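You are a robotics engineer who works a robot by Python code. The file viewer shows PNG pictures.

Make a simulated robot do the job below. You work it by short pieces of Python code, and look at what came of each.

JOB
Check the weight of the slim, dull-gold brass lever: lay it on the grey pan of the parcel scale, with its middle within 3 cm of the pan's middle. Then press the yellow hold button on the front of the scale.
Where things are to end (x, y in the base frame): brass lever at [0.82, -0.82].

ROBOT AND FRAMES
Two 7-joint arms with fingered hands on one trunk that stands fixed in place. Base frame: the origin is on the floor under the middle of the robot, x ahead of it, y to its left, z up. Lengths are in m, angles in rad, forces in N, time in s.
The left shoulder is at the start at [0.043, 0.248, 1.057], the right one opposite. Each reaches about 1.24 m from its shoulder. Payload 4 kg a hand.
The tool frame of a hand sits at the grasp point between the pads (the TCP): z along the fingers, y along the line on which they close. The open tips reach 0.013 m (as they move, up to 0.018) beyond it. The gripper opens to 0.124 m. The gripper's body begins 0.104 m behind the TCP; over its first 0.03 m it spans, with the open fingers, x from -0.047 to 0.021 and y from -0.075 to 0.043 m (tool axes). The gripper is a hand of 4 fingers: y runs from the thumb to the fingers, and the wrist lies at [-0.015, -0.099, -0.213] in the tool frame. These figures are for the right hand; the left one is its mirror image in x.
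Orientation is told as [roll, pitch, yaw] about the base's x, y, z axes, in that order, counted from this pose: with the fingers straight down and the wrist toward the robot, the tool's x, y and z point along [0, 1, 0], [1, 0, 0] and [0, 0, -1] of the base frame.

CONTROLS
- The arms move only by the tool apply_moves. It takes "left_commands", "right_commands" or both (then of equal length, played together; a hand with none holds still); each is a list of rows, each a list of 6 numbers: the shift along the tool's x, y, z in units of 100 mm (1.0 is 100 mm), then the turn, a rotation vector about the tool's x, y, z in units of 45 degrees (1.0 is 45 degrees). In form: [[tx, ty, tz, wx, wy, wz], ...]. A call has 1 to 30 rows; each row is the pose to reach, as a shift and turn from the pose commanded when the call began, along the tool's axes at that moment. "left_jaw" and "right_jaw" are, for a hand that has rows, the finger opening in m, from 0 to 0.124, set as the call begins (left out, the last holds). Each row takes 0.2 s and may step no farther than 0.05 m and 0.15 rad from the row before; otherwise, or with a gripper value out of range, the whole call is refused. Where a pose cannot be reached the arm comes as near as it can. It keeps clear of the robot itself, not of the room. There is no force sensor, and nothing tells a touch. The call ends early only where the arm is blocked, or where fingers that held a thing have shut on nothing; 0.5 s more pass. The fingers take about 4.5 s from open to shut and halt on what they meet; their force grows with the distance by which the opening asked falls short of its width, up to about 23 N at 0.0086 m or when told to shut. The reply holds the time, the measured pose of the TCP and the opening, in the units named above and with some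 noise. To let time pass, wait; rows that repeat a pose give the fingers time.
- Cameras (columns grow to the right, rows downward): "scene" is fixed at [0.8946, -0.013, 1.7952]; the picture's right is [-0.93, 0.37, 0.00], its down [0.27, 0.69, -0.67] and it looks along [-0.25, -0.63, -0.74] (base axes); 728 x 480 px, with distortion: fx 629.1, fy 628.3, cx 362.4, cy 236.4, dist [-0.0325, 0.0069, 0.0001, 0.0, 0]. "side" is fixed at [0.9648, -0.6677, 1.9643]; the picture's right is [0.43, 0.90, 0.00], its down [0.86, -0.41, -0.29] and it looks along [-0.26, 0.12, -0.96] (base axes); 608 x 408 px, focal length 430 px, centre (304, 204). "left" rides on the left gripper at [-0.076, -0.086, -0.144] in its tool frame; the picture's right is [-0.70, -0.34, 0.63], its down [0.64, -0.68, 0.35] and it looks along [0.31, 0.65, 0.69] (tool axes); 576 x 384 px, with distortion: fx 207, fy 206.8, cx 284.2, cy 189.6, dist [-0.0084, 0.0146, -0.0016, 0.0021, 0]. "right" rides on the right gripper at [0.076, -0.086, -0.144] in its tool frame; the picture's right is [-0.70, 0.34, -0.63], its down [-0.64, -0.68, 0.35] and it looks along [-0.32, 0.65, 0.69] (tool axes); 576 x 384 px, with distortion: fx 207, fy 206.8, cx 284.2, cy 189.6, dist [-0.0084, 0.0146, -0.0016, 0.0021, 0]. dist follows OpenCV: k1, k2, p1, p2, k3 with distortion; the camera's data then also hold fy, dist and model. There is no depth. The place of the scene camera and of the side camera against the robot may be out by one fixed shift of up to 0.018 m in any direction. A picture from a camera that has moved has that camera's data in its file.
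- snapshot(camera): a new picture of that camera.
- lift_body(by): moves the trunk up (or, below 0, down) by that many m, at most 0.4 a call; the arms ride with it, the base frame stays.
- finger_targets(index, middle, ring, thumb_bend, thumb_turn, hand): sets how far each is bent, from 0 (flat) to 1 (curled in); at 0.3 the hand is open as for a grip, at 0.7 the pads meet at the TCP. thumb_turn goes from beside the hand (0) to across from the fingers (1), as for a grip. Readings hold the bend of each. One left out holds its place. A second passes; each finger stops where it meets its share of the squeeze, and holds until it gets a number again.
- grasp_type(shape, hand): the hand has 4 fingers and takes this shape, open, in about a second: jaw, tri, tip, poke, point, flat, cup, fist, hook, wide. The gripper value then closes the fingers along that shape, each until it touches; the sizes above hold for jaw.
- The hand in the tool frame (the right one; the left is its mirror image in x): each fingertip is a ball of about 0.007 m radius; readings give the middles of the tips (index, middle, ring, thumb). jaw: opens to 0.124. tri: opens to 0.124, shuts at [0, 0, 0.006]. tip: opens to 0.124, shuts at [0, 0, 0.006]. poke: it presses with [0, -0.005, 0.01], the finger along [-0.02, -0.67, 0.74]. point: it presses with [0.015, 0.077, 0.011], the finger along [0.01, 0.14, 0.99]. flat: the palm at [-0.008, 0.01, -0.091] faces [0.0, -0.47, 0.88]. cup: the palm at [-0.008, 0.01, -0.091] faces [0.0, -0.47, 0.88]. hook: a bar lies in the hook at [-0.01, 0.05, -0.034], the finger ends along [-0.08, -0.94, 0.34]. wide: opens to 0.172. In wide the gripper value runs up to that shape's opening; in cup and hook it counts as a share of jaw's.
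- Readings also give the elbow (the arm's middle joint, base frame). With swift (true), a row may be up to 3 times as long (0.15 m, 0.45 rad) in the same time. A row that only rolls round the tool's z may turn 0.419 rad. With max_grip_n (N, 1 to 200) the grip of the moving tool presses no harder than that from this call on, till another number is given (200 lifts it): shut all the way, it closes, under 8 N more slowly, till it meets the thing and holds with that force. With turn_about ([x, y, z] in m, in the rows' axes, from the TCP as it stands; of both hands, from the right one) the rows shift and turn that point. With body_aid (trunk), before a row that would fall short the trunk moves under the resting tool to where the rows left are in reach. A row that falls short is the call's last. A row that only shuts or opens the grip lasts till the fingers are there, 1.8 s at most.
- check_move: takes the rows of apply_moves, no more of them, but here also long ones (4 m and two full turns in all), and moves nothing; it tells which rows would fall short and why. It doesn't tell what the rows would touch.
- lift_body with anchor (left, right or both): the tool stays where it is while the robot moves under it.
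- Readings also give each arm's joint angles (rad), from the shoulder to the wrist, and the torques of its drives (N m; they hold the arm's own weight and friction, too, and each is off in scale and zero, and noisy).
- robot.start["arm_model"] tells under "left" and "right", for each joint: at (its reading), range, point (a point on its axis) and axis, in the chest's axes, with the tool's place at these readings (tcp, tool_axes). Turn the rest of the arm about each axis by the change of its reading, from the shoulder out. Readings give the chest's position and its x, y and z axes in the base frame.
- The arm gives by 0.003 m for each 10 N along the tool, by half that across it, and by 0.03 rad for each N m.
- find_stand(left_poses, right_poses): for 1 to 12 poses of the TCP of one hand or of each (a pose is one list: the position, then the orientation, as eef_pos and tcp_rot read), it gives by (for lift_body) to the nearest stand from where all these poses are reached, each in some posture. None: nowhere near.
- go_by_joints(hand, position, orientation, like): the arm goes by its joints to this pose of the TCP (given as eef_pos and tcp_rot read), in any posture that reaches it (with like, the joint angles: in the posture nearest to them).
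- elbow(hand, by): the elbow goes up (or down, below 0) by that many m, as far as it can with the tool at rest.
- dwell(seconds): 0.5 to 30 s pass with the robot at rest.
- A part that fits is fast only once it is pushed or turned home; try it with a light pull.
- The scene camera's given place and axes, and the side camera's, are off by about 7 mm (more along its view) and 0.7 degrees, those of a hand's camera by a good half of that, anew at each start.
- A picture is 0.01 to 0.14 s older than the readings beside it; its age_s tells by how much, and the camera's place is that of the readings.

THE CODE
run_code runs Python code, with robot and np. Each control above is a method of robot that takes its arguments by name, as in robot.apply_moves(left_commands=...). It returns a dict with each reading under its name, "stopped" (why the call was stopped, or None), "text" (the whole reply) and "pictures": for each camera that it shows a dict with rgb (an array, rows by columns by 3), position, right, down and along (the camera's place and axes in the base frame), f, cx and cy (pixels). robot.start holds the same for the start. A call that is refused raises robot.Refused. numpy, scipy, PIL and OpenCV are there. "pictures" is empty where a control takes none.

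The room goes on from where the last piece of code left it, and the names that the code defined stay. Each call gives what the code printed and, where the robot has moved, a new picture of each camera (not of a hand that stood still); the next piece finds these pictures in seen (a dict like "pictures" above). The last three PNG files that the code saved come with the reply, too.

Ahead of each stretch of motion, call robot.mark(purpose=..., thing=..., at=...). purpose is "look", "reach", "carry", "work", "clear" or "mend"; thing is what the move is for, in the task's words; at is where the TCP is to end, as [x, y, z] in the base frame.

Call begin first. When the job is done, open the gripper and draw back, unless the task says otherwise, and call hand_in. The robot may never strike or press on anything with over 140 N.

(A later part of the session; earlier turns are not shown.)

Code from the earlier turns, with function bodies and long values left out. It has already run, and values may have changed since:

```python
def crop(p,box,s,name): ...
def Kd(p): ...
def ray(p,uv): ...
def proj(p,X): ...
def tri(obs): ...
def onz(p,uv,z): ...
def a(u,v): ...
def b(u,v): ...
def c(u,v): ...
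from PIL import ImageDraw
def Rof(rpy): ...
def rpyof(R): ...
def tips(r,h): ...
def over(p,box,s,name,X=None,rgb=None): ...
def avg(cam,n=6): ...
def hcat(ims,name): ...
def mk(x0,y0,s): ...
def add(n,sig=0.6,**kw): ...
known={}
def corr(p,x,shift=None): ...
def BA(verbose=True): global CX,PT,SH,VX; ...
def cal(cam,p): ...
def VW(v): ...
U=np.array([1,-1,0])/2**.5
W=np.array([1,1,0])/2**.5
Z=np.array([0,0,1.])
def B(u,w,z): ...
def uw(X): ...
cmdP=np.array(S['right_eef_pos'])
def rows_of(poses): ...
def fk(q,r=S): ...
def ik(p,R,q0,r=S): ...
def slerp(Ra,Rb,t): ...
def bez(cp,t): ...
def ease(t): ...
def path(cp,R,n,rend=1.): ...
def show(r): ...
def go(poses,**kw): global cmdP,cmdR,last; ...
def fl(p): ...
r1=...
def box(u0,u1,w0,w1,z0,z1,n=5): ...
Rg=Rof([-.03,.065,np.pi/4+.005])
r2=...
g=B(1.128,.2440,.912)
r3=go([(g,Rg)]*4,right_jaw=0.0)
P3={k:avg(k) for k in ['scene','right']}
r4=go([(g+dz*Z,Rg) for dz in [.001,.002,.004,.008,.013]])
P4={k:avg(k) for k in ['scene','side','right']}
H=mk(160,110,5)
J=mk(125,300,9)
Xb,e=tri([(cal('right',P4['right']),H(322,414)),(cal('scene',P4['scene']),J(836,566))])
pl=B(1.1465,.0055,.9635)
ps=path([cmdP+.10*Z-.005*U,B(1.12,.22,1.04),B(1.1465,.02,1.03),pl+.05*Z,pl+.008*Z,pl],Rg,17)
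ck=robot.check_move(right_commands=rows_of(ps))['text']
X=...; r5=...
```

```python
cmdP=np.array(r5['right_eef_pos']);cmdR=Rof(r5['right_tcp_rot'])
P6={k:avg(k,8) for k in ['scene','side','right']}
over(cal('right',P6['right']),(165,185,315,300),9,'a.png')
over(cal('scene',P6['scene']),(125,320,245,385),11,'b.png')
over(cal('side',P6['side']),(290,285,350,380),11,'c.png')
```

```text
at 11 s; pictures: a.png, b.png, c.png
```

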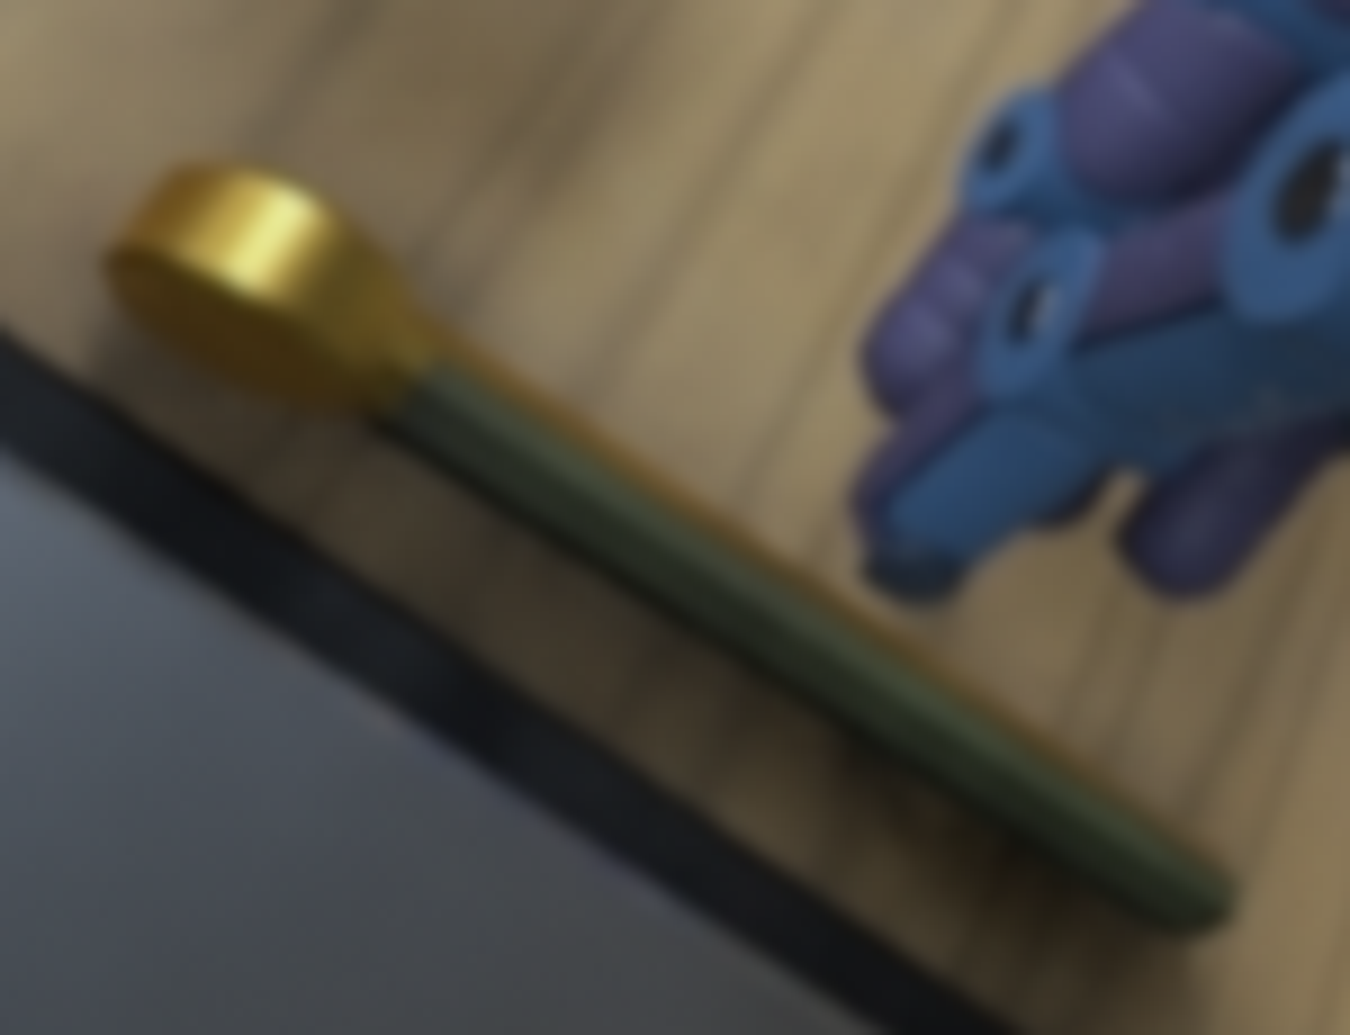

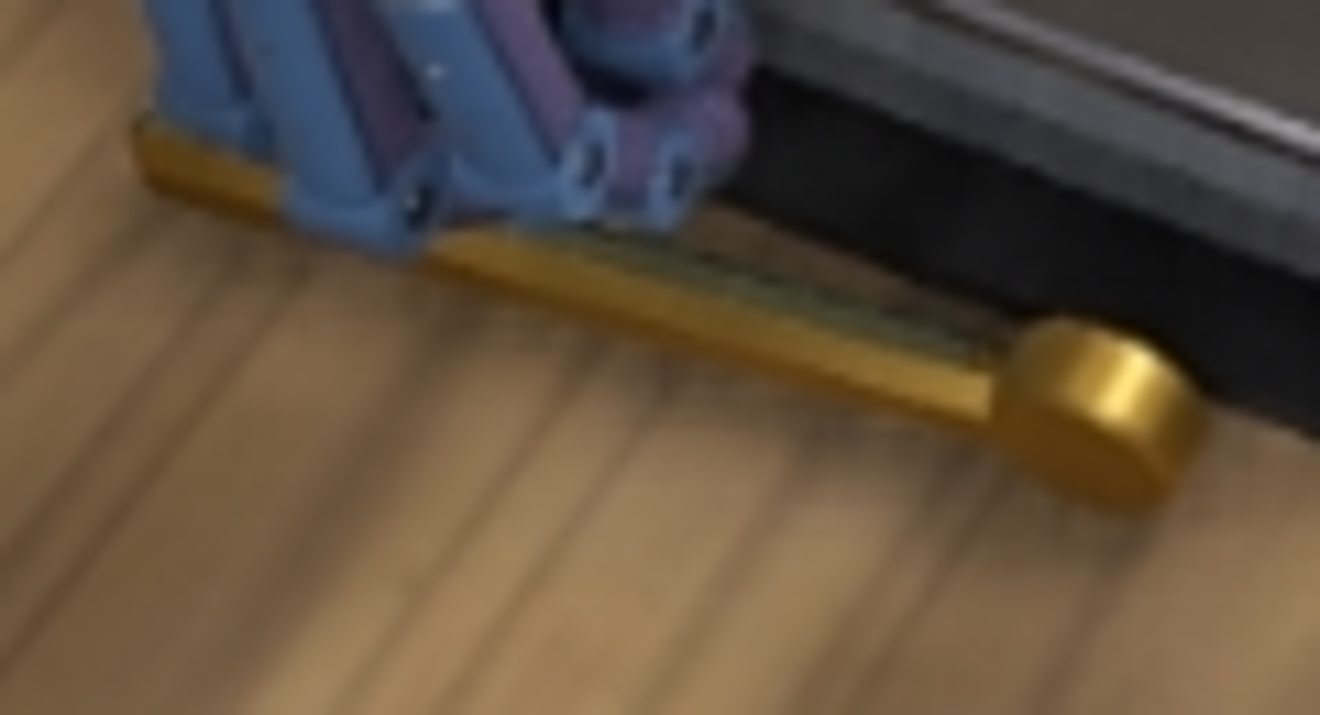

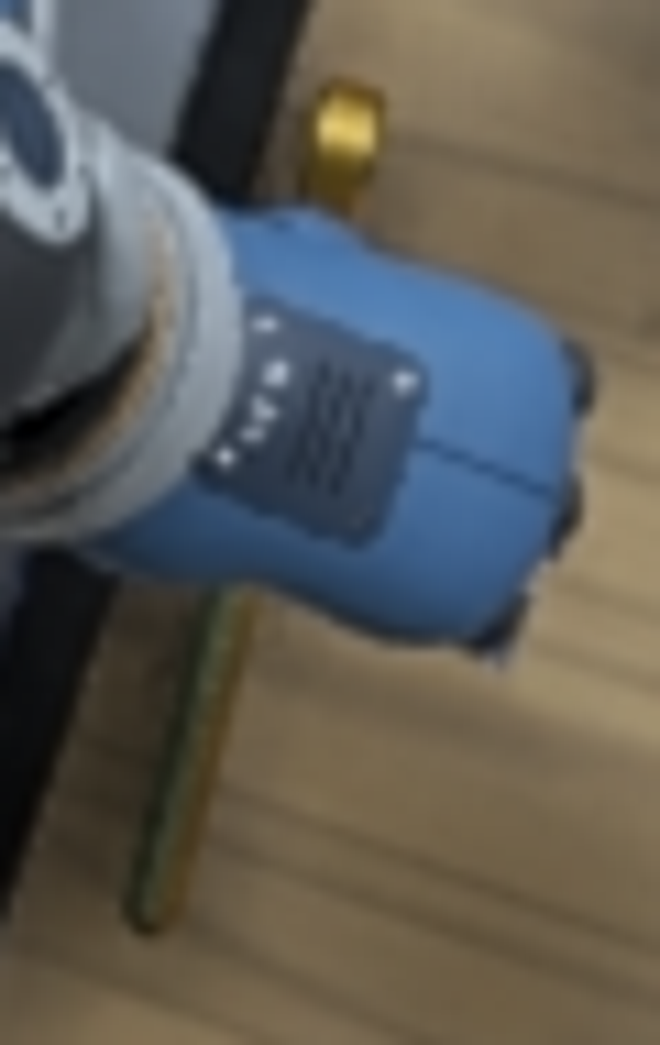

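```python
R4=Rof(r4['right_tcp_rot'])
for n,u1,u2 in [('thumbJ1',(741,511),(597,286)),('thumbJ2',(574,593),(622,404)),('idxJ1',(714,311),(493,570)),('idxJ2',(591,433),(556,579))]:
    X,e=tri([(cal('right',P4['right']),H(*u1)),(cal('scene',P4['scene']),J(*u2))]);print(n,(R4.T@(X-r4['right_eef_pos'])).round(4),e)
h6=mk(165,185,9);s6=mk(125,320,11);d6=mk(290,285,11)
cr,cs,cd=[cal(k,P6[k]) for k in['right','scene','side']]
Xb,e=tri([(cr,h6(258,290)),(cs,s6(1098,417)),(cd,d6(343,146))]);print('boss',uw(Xb),e)
Xe,e=tri([(cr,h6(1210,912)),(cs,s6(152,148)),(cd,d6(152,930))]);print('end',uw(Xe),e)
def lever_lines(Xb,Xe,roll,th=.012,r=.015,bw=.0065,bt=(-.006,.002,.0055)):
    ax=(Xe-Xb);Ln=np.linalg.norm(ax);ax/=Ln
    s=np.cross(Z,ax);s/=np.linalg.norm(s);up=np.cross(ax,s)
    n=np.cos(roll)*up-np.sin(roll)*s;m=np.cross(n,ax)
    t=np.linspace(0,2*np.pi,30)
    ls=[np.array([Xb+h*n+r*(np.cos(k)*ax+np.sin(k)*m) for k in t]) for h in(-th/2,th/2)]
    for h in bt: ls.append(np.array([Xb+l*ax+w_*m+h*n for l,w_ in[(.016,bw),(Ln,bw),(Ln,-bw),(.016,-bw)]]))
    return ls
def overl(p,box,s,name,ls,X=None):
    im=over(p,box,s,None,X);d=ImageDraw.Draw(im)
    for l in ls:
        uv=(proj(p,l)+.5-np.array(box[:2]))*s-.5
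        d.line([tuple(x) for x in uv],fill=(0,255,255))
    im.save(name)
ls=lever_lines(Xb,Xe,np.pi/2)+[np.array([PT['plateFL']*(1-t)+PT['plateBL']*t for t in np.linspace(0,1,10)])]
overl(cr,(165,185,315,300),9,'a.png',ls);overl(cs,(125,320,245,385),11,'b.png',ls);overl(cd,(290,285,350,380),11,'c.png',ls)
```

```text
thumbJ1 [ 0.0159 -0.0089 -0.0579] [0.0002, 0.0002]
thumbJ2 [ 0.0115 -0.0071 -0.0167] [0.0001, 0.0001]
idxJ1 [ 0.0205  0.0374 -0.0394] [0.0005, 0.0005]
idxJ2 [ 0.0176  0.0247 -0.0108] [0.0008, 0.0008]
boss [1.0707 0.2268 0.9161] [0.0008, 0.0008, 0.001]
end [1.2353 0.24   0.9067] [0.0014, 0.0003, 0.0013]
at 11 s; pictures: a.png, b.png, c.png
```

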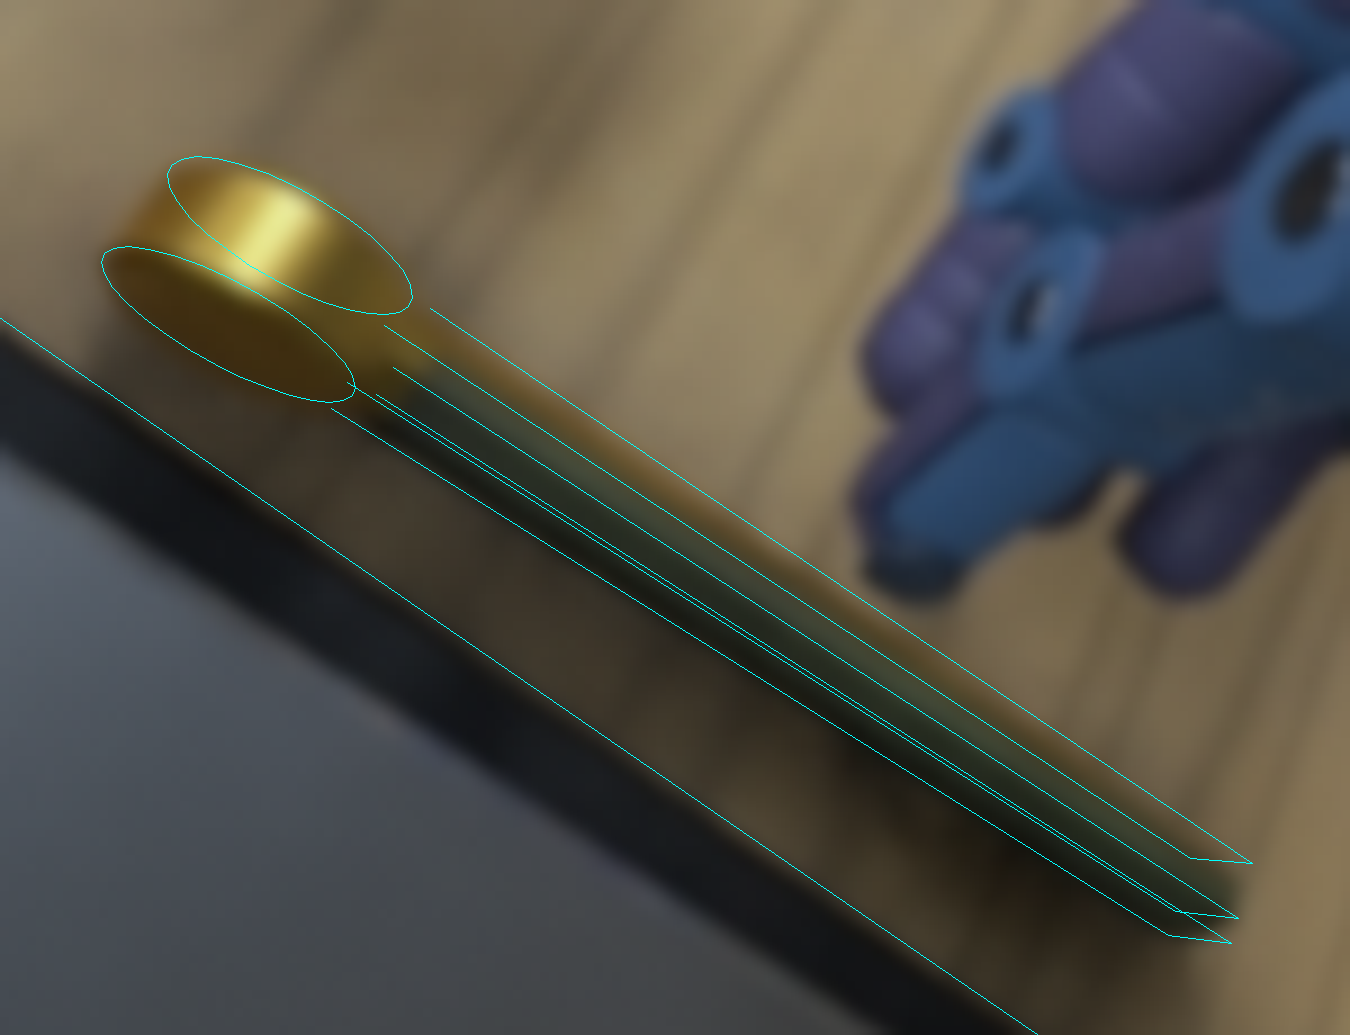

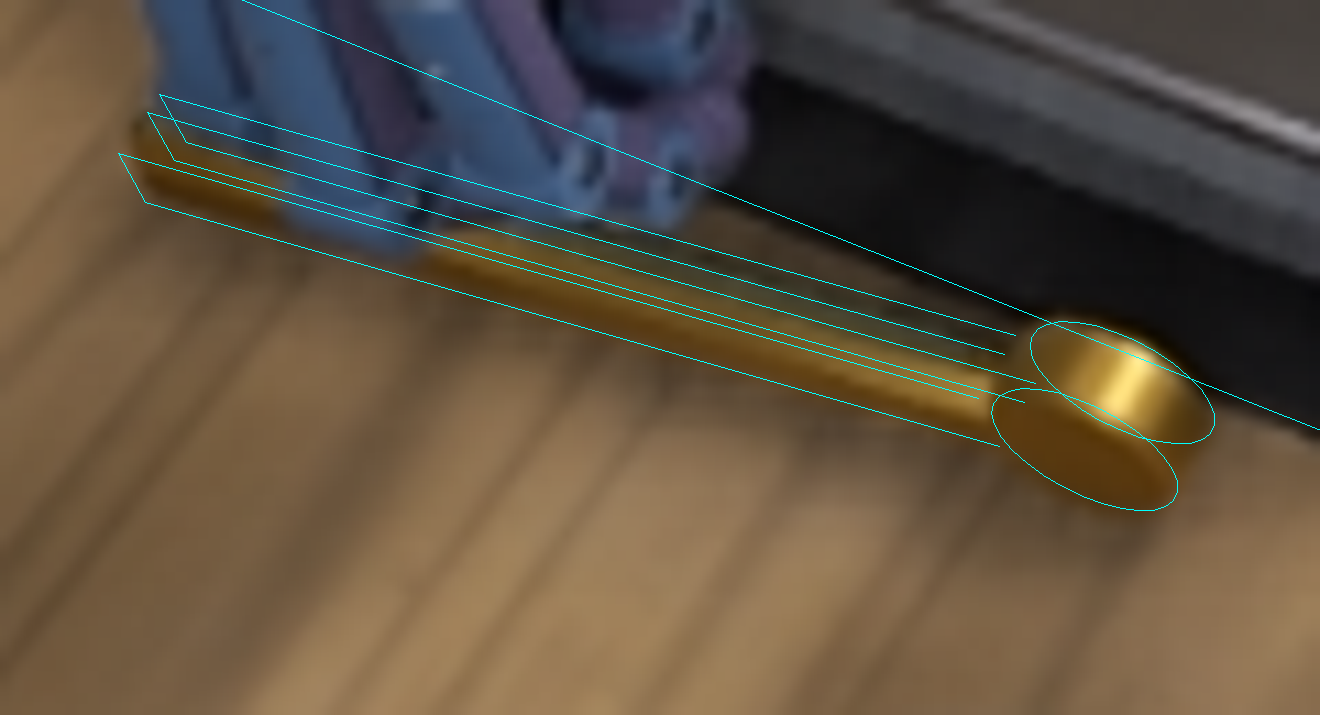

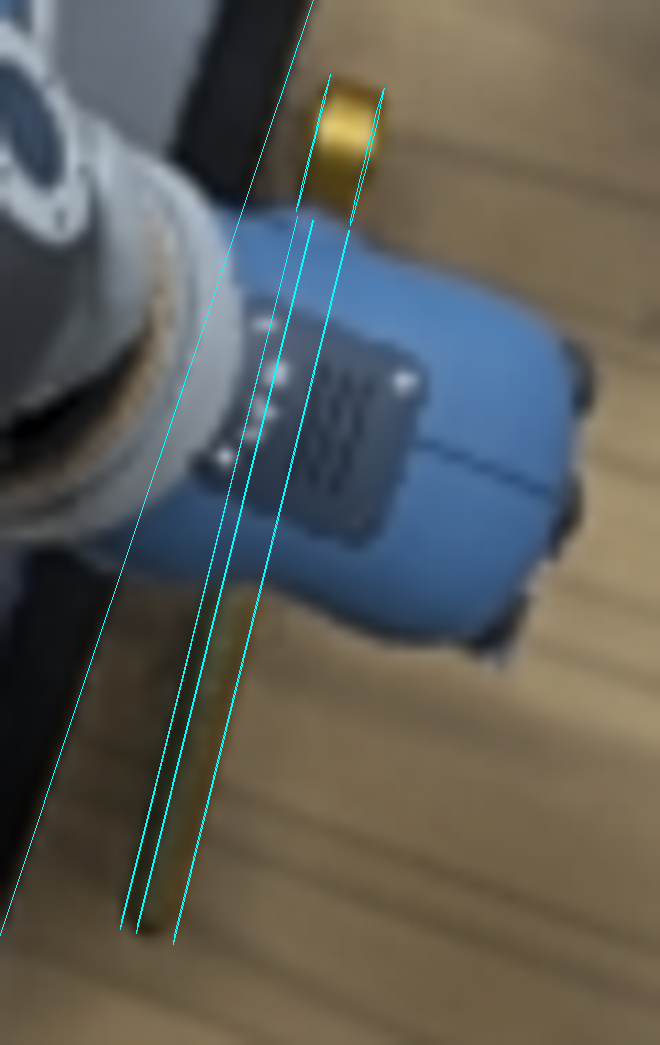

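```python
Rg2=Rof([-.035,np.radians(15),np.pi/4+.06])
print('tool x',uw(Rg2[:,0]),'lever',uw((Xb-Xe)/np.linalg.norm(Xb-Xe)))
g2=B(1.127,.2312,.916)
ps=path([B(1.122,.236,.96),g2+.02*Z+.005*W,g2],Rg2,8,.85)
print(uw([p for p,_ in ps]))
ck=robot.check_move(right_commands=rows_of(ps+[(B(1.115,.231,.99),Rg2),(B(1.146,0,1.0),Rg2),(B(1.146,0,.966),Rg2)]))['text'];print(ck)
if ck.startswith('every'):
    robot.mark(purpose='mend',thing='brass lever',at=fl(g2))
    r7=go(ps,right_jaw=.021)
    P7={k:avg(k) for k in ['scene','side','right']}
    X=np.vstack([tips(r7,'right'),PT['knot4']])
    overl(cal('right',P7['right']),(160,150,360,330),6,'a.png',ls,X);overl(cal('scene',P7['scene']),(125,300,245,400),9,'b.png',ls,X)
```

```text
tool x [-0.997  -0.069  -0.0338] lever [-0.9952 -0.0797  0.0571]
[[1.1251 0.2337 0.98  ]
 [1.1245 0.2344 0.9715]
 [1.1244 0.235  0.9605]
 [1.125  0.2351 0.9486]
 [1.1259 0.2346 0.9371]
 [1.1266 0.2334 0.9271]
 [1.1269 0.2321 0.9199]
 [1.127  0.2312 0.916 ]]
every row is in reach
right fingertips at the last pose, as now bent (base frame): [[0.806, -0.802, 0.96], [0.818, -0.814, 0.962], [0.831, -0.823, 0.966], [0.804, -0.816, 0.962]]
stopped None clock 12.6 tcp [1.125  0.2308 0.9182] cmd [1.127  0.2312 0.916 ] rot [-0.035, 0.259, 0.843] [-0.035  0.262  0.845]
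right_opening 0.021
right_bend [0.63, 0.63, 0.63, 0.63, 1.0]
right_fingertips [[0.0081, 0.0169, 0.0045], [-0.0086, 0.0181, 0.0056], [-0.0255, 0.0184, 0.0002], [0.0005, -0.0191, 0.0069]]
right_joint angles [1.63, 0.6, -0.668, 0.515, 1.093, -1.649, -1.052]
right_joint torques [54.6, 1.51, 7.14, 7.42, 0.35, 0.5, -0.07]
right_elbow [0.4876, -0.5246, 1.0426]
chest position [0.0103, -0.0029, 1.0618]
tips uw [[1.1162, 0.2454, 0.9093], [1.1329, 0.2474, 0.9084], [1.1494, 0.2502, 0.9142], [1.1259, 0.2106, 0.9164]]
at 13 s; pictures: scene, right, side, a.png, b.png
```

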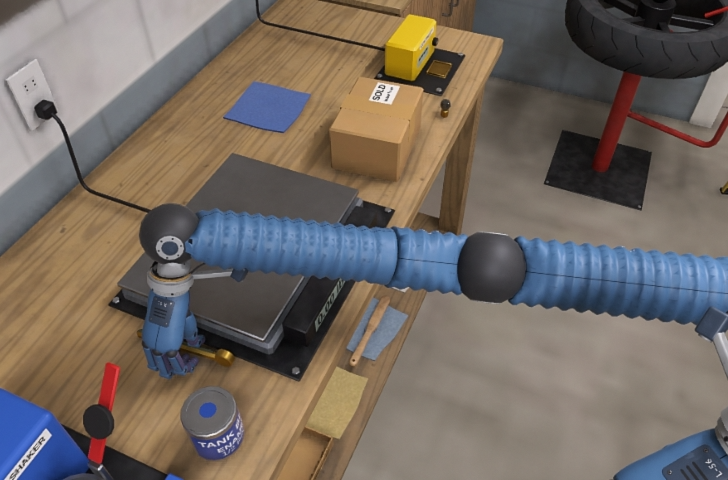

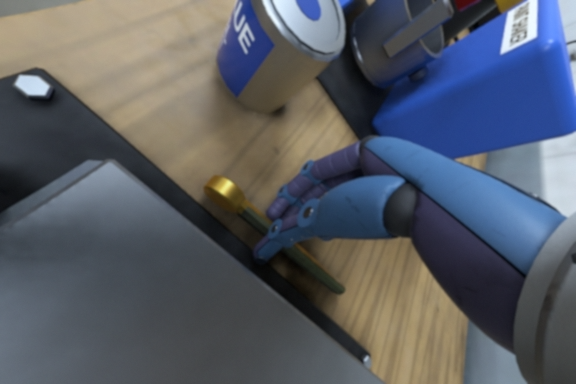

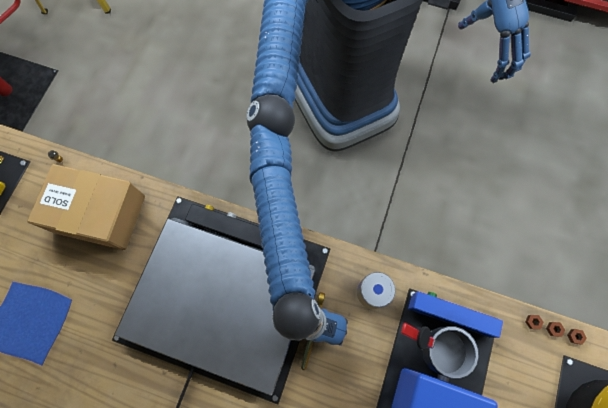

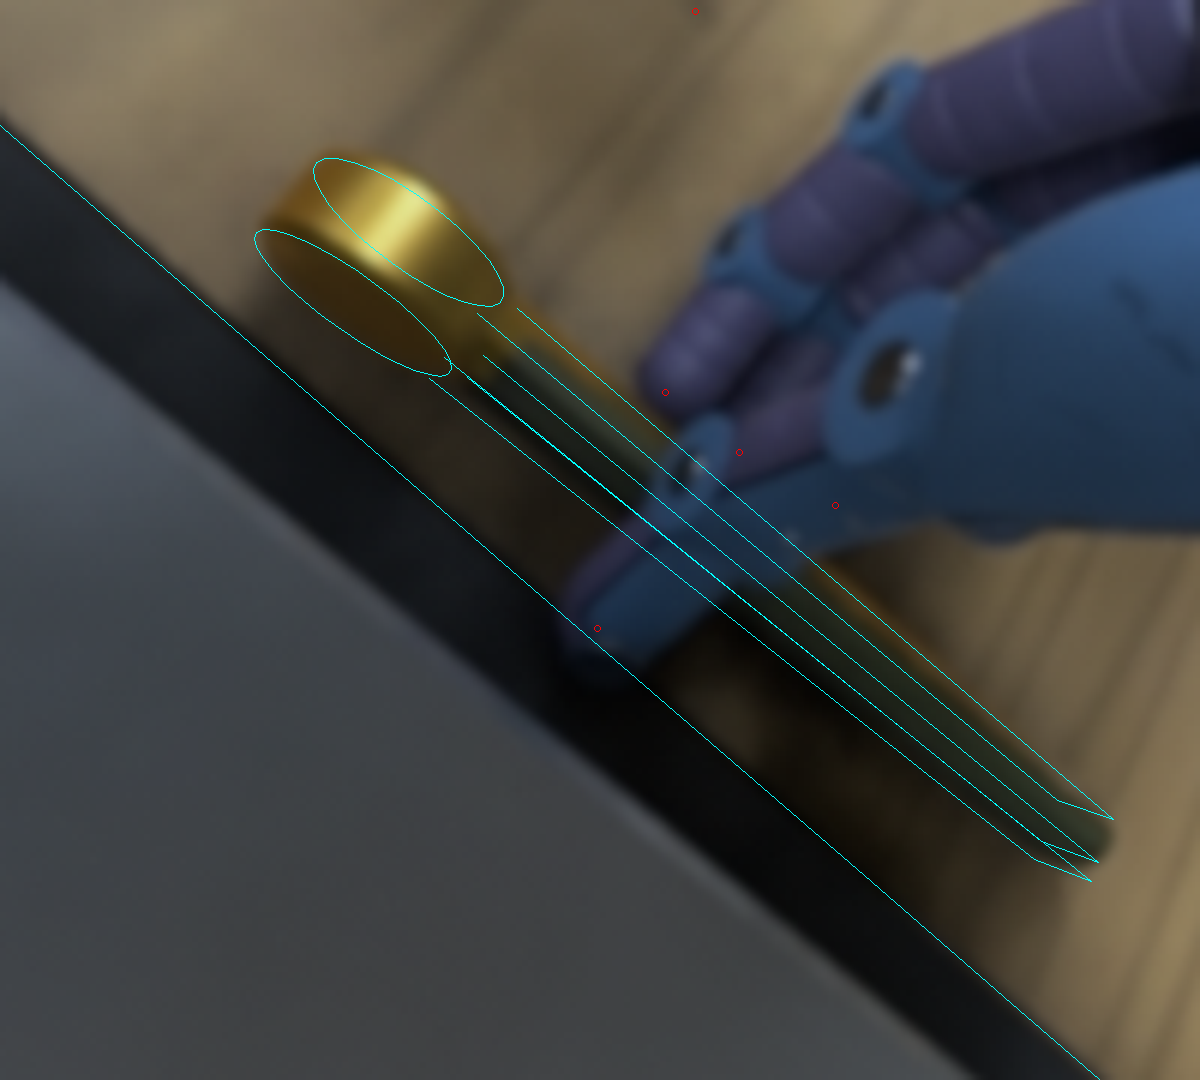

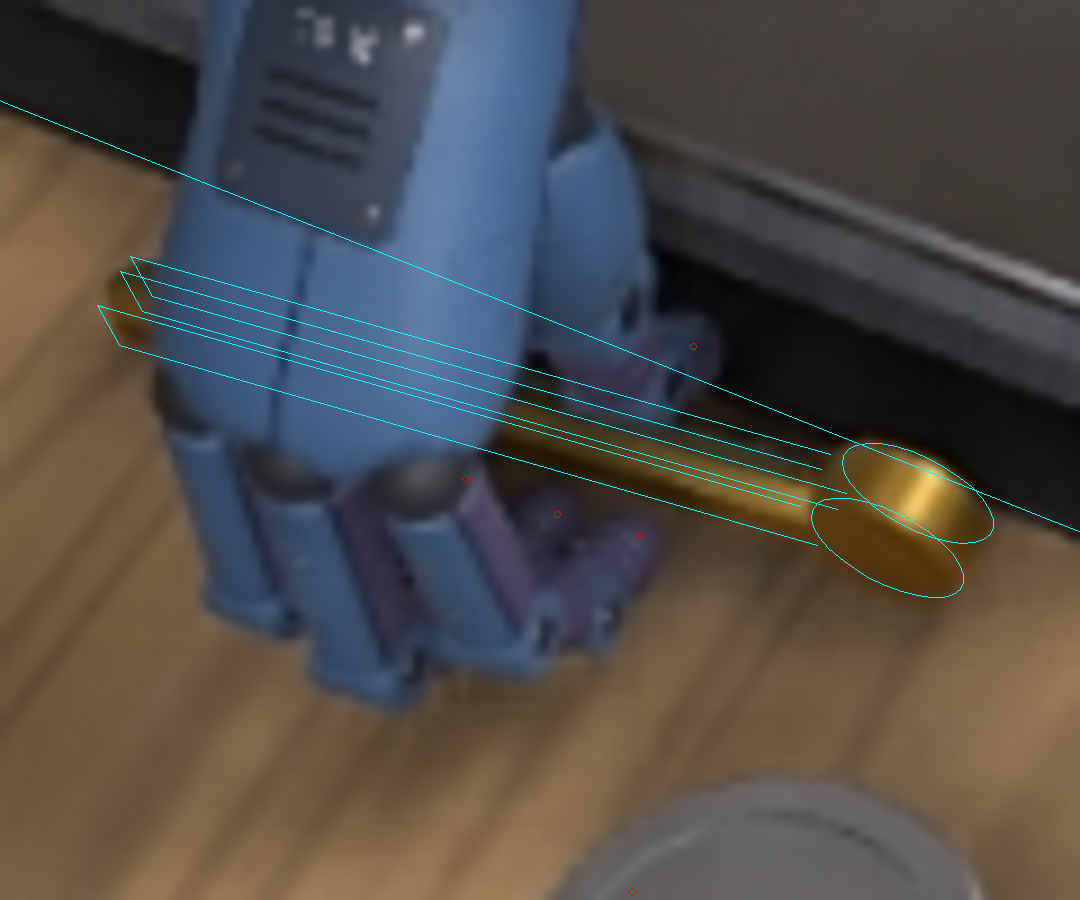

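```python
g3=g2+B(0,.001,-.0012)
robot.mark(purpose='mend',thing='brass lever',at=fl(g3))
r8=go([(g2+(g3-g2)*t,Rg2) for t in(.35,.7,1,1,1)],right_jaw=0.0,max_grip_n=12)
P8={k:avg(k) for k in ['scene','side','right']}
X=np.vstack([tips(r8,'right'),PT['knot4']])
over(cal('right',P8['right']),(160,150,360,330),6,'a.png',X);over(cal('scene',P8['scene']),(125,300,245,400),9,'b.png',X);over(cal('side',P8['side']),(290,285,350,380),11,'c.png')
```

```text
stopped None clock 14.3 tcp [1.1269 0.2316 0.9171] cmd [1.127  0.2322 0.9148] rot [-0.036, 0.255, 0.845] [-0.035  0.262  0.845]
right_opening 0.0139
right_bend [0.68, 0.67, 0.68, 0.64, 1.0]
right_fingertips [[0.0084, 0.0107, 0.004], [-0.0087, 0.0116, 0.0044], [-0.0246, 0.0098, 0.0003], [0.0003, -0.0174, 0.007]]
right_joint angles [1.634, 0.597, -0.667, 0.506, 1.093, -1.646, -1.059]
right_joint torques [50.32, 1.76, 6.06, 6.61, 0.12, -0.23, 0.12]
right_elbow [0.485, -0.5243, 1.041]
chest position [0.0102, -0.0041, 1.0614]
tips uw [[1.1181, 0.2403, 0.9102], [1.1351, 0.2423, 0.9102], [1.1509, 0.2427, 0.9152], [1.128, 0.213, 0.9147]]
at 14 s; pictures: scene, right, side, a.png, b.png, c.png
```

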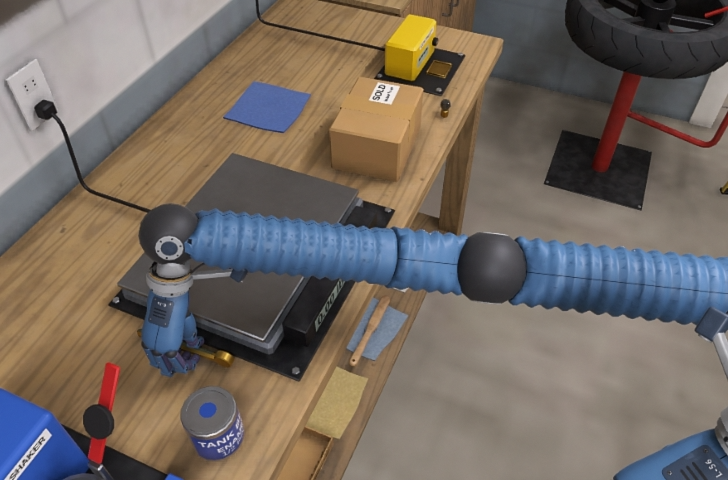

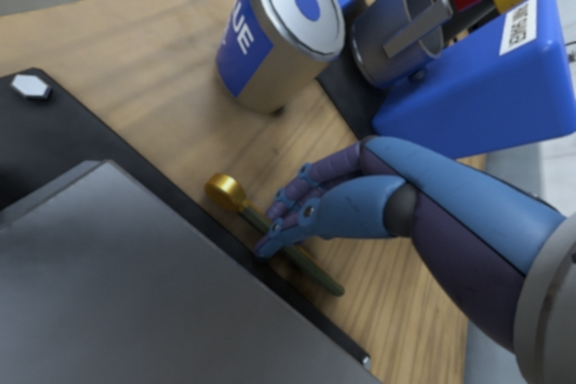

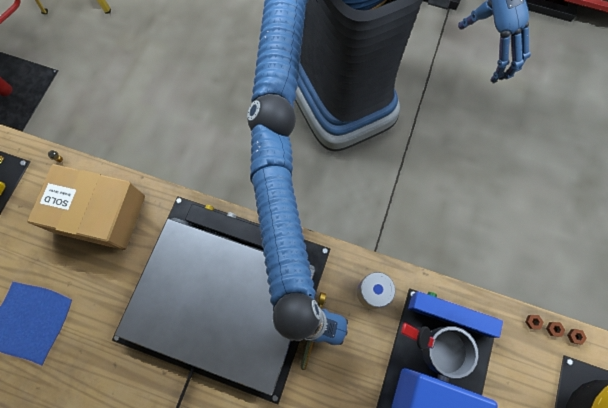

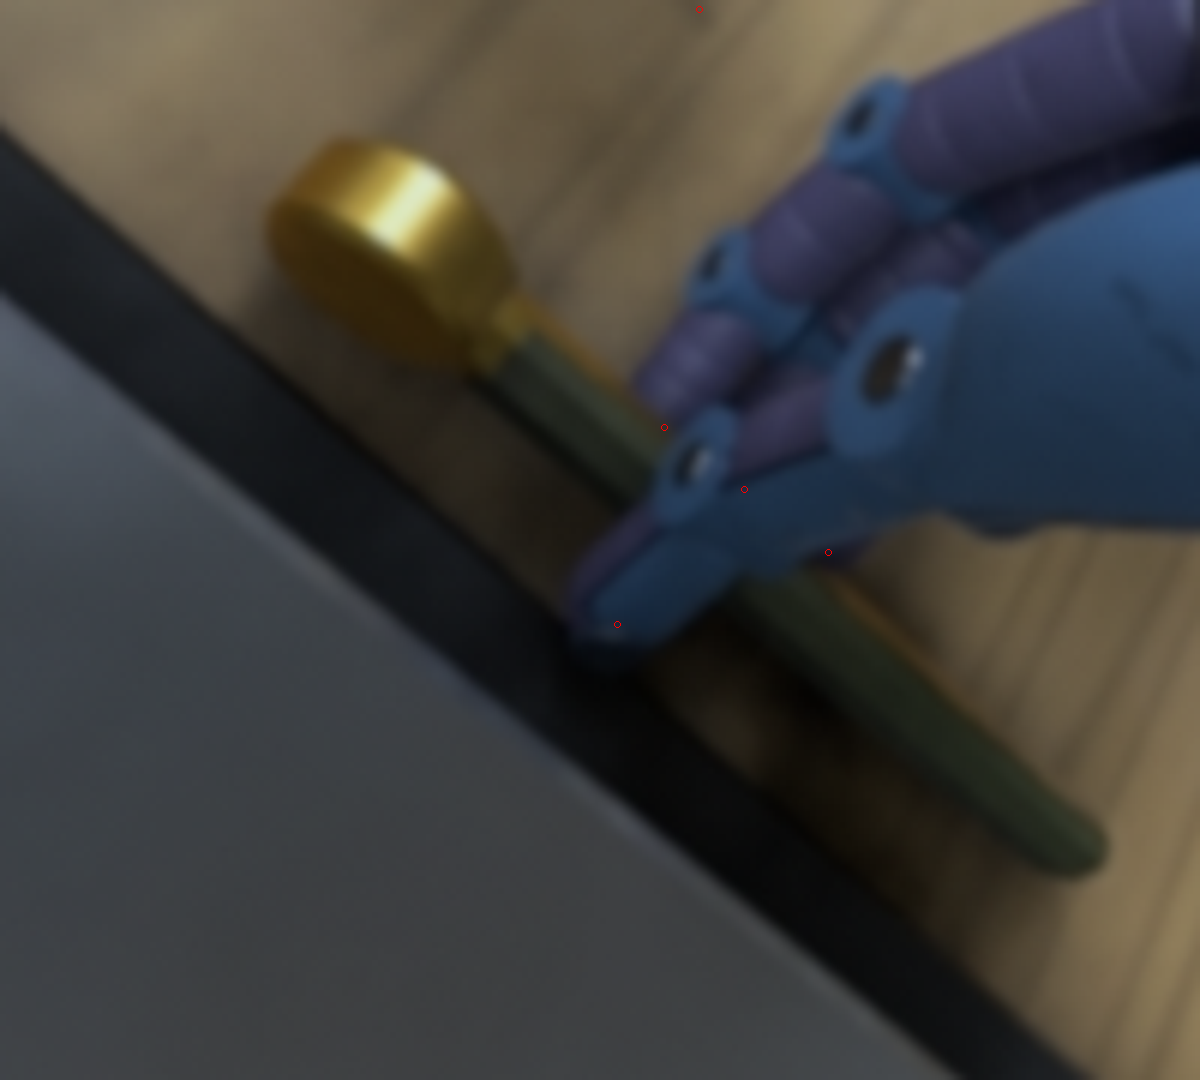

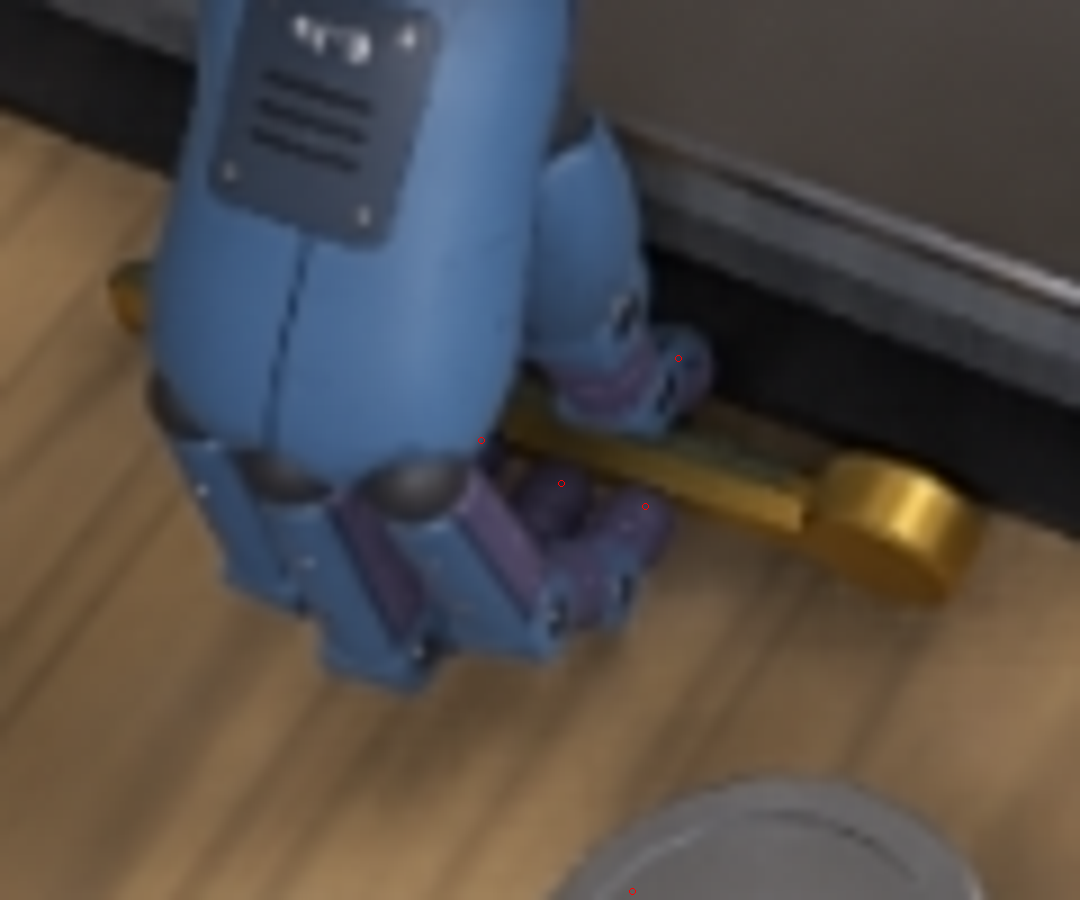

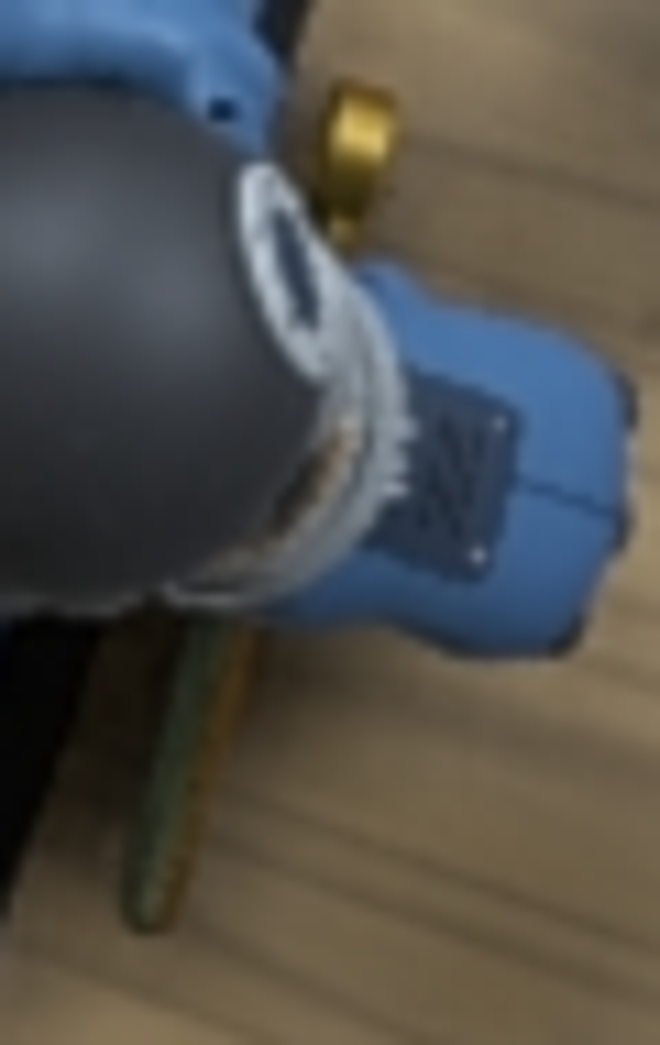

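```python
cr,cs,cd=[cal(k,P8[k]) for k in['right','scene','side']]
h8=mk(160,150,6)
Xb8,e=tri([(cr,h8(392,252)),(cs,J(895,529)),(cd,d6(356,148))]);print('boss',uw(Xb8),e)
Xe8,e=tri([(cr,h8(1085,858)),(cs,J(122,292)),(cd,d6(150,930))]);print('end',uw(Xe8),e)
ls8=lever_lines(Xb8,Xe8,np.radians(80))
overl(cr,(190,160,360,305),8,'a.png',ls8,tips(r8,'right'));overl(cs,(165,325,245,385),16,'b.png',ls8,tips(r8,'right'))
for n,r in zip('1234578',[r1,r2,r3,r4,r5,r7,r8]): print(n,uw(r['right_eef_pos']),uw(fk(r['right_joint angles'],r)[0]))
R8=Rof(r8['right_tcp_rot'])
for n,u1,u2 in [('thumbJ2',(692,464),(670,396)),('idxJ2',(713,264),(621,596)),('idxtip',(672,392),(640,522)),('thtip',(612,612),(680,355))]:
    X,e=tri([(cr,h8(*u1)),(cs,J(*u2))]);print(n,uw(X),(R8.T@(X-r8['right_eef_pos'])).round(4),e)
def gam(p,g_=.55): return (255*(p['rgb']/255.)**g_).astype(np.uint8)
hcat([over(P7['right'],(200,170,300,280),7,None,rgb=gam(P7['right'])),over(P8['right'],(200,170,300,280),7,None,rgb=gam(P8['right']))],'c.png')
```

```text
boss [1.0698 0.2294 0.9176] [0.0007, 0.0006, 0.0007]
end [1.2352 0.2395 0.9084] [0.0012, 0.0006, 0.0012]
1 [1.0959 0.2435 1.0872] [1.09   0.2431 1.0972]
2 [1.1279 0.2436 0.9167] [1.1209 0.245  0.9267]
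3 [1.1268 0.2457 0.9135] [1.1204 0.2461 0.9242]
4 [1.1273 0.2456 0.9283] [1.1214 0.2438 0.9382]
5 [1.1257 0.2332 0.9847] [1.119  0.2327 0.9938]
7 [1.125  0.2308 0.9182] [1.1198 0.2317 0.9267]
8 [1.1269 0.2316 0.9171] [1.1216 0.2317 0.9274]
thumbJ2 [1.1137 0.2301 0.9351] [ 0.0126 -0.0052 -0.0177] [0.0001, 0.0001]
idxJ2 [1.1063 0.2614 0.9187] [ 0.0184  0.0296 -0.01  ] [0.001, 0.001]
idxtip [1.1154 0.2445 0.9126] [0.0108 0.0143 0.0005] [0.0006, 0.0006]
thtip [1.126  0.2135 0.9169] [ 0.0022 -0.0174  0.0046] [0.0008, 0.0008]
at 14 s; pictures: a.png, b.png, c.png
```

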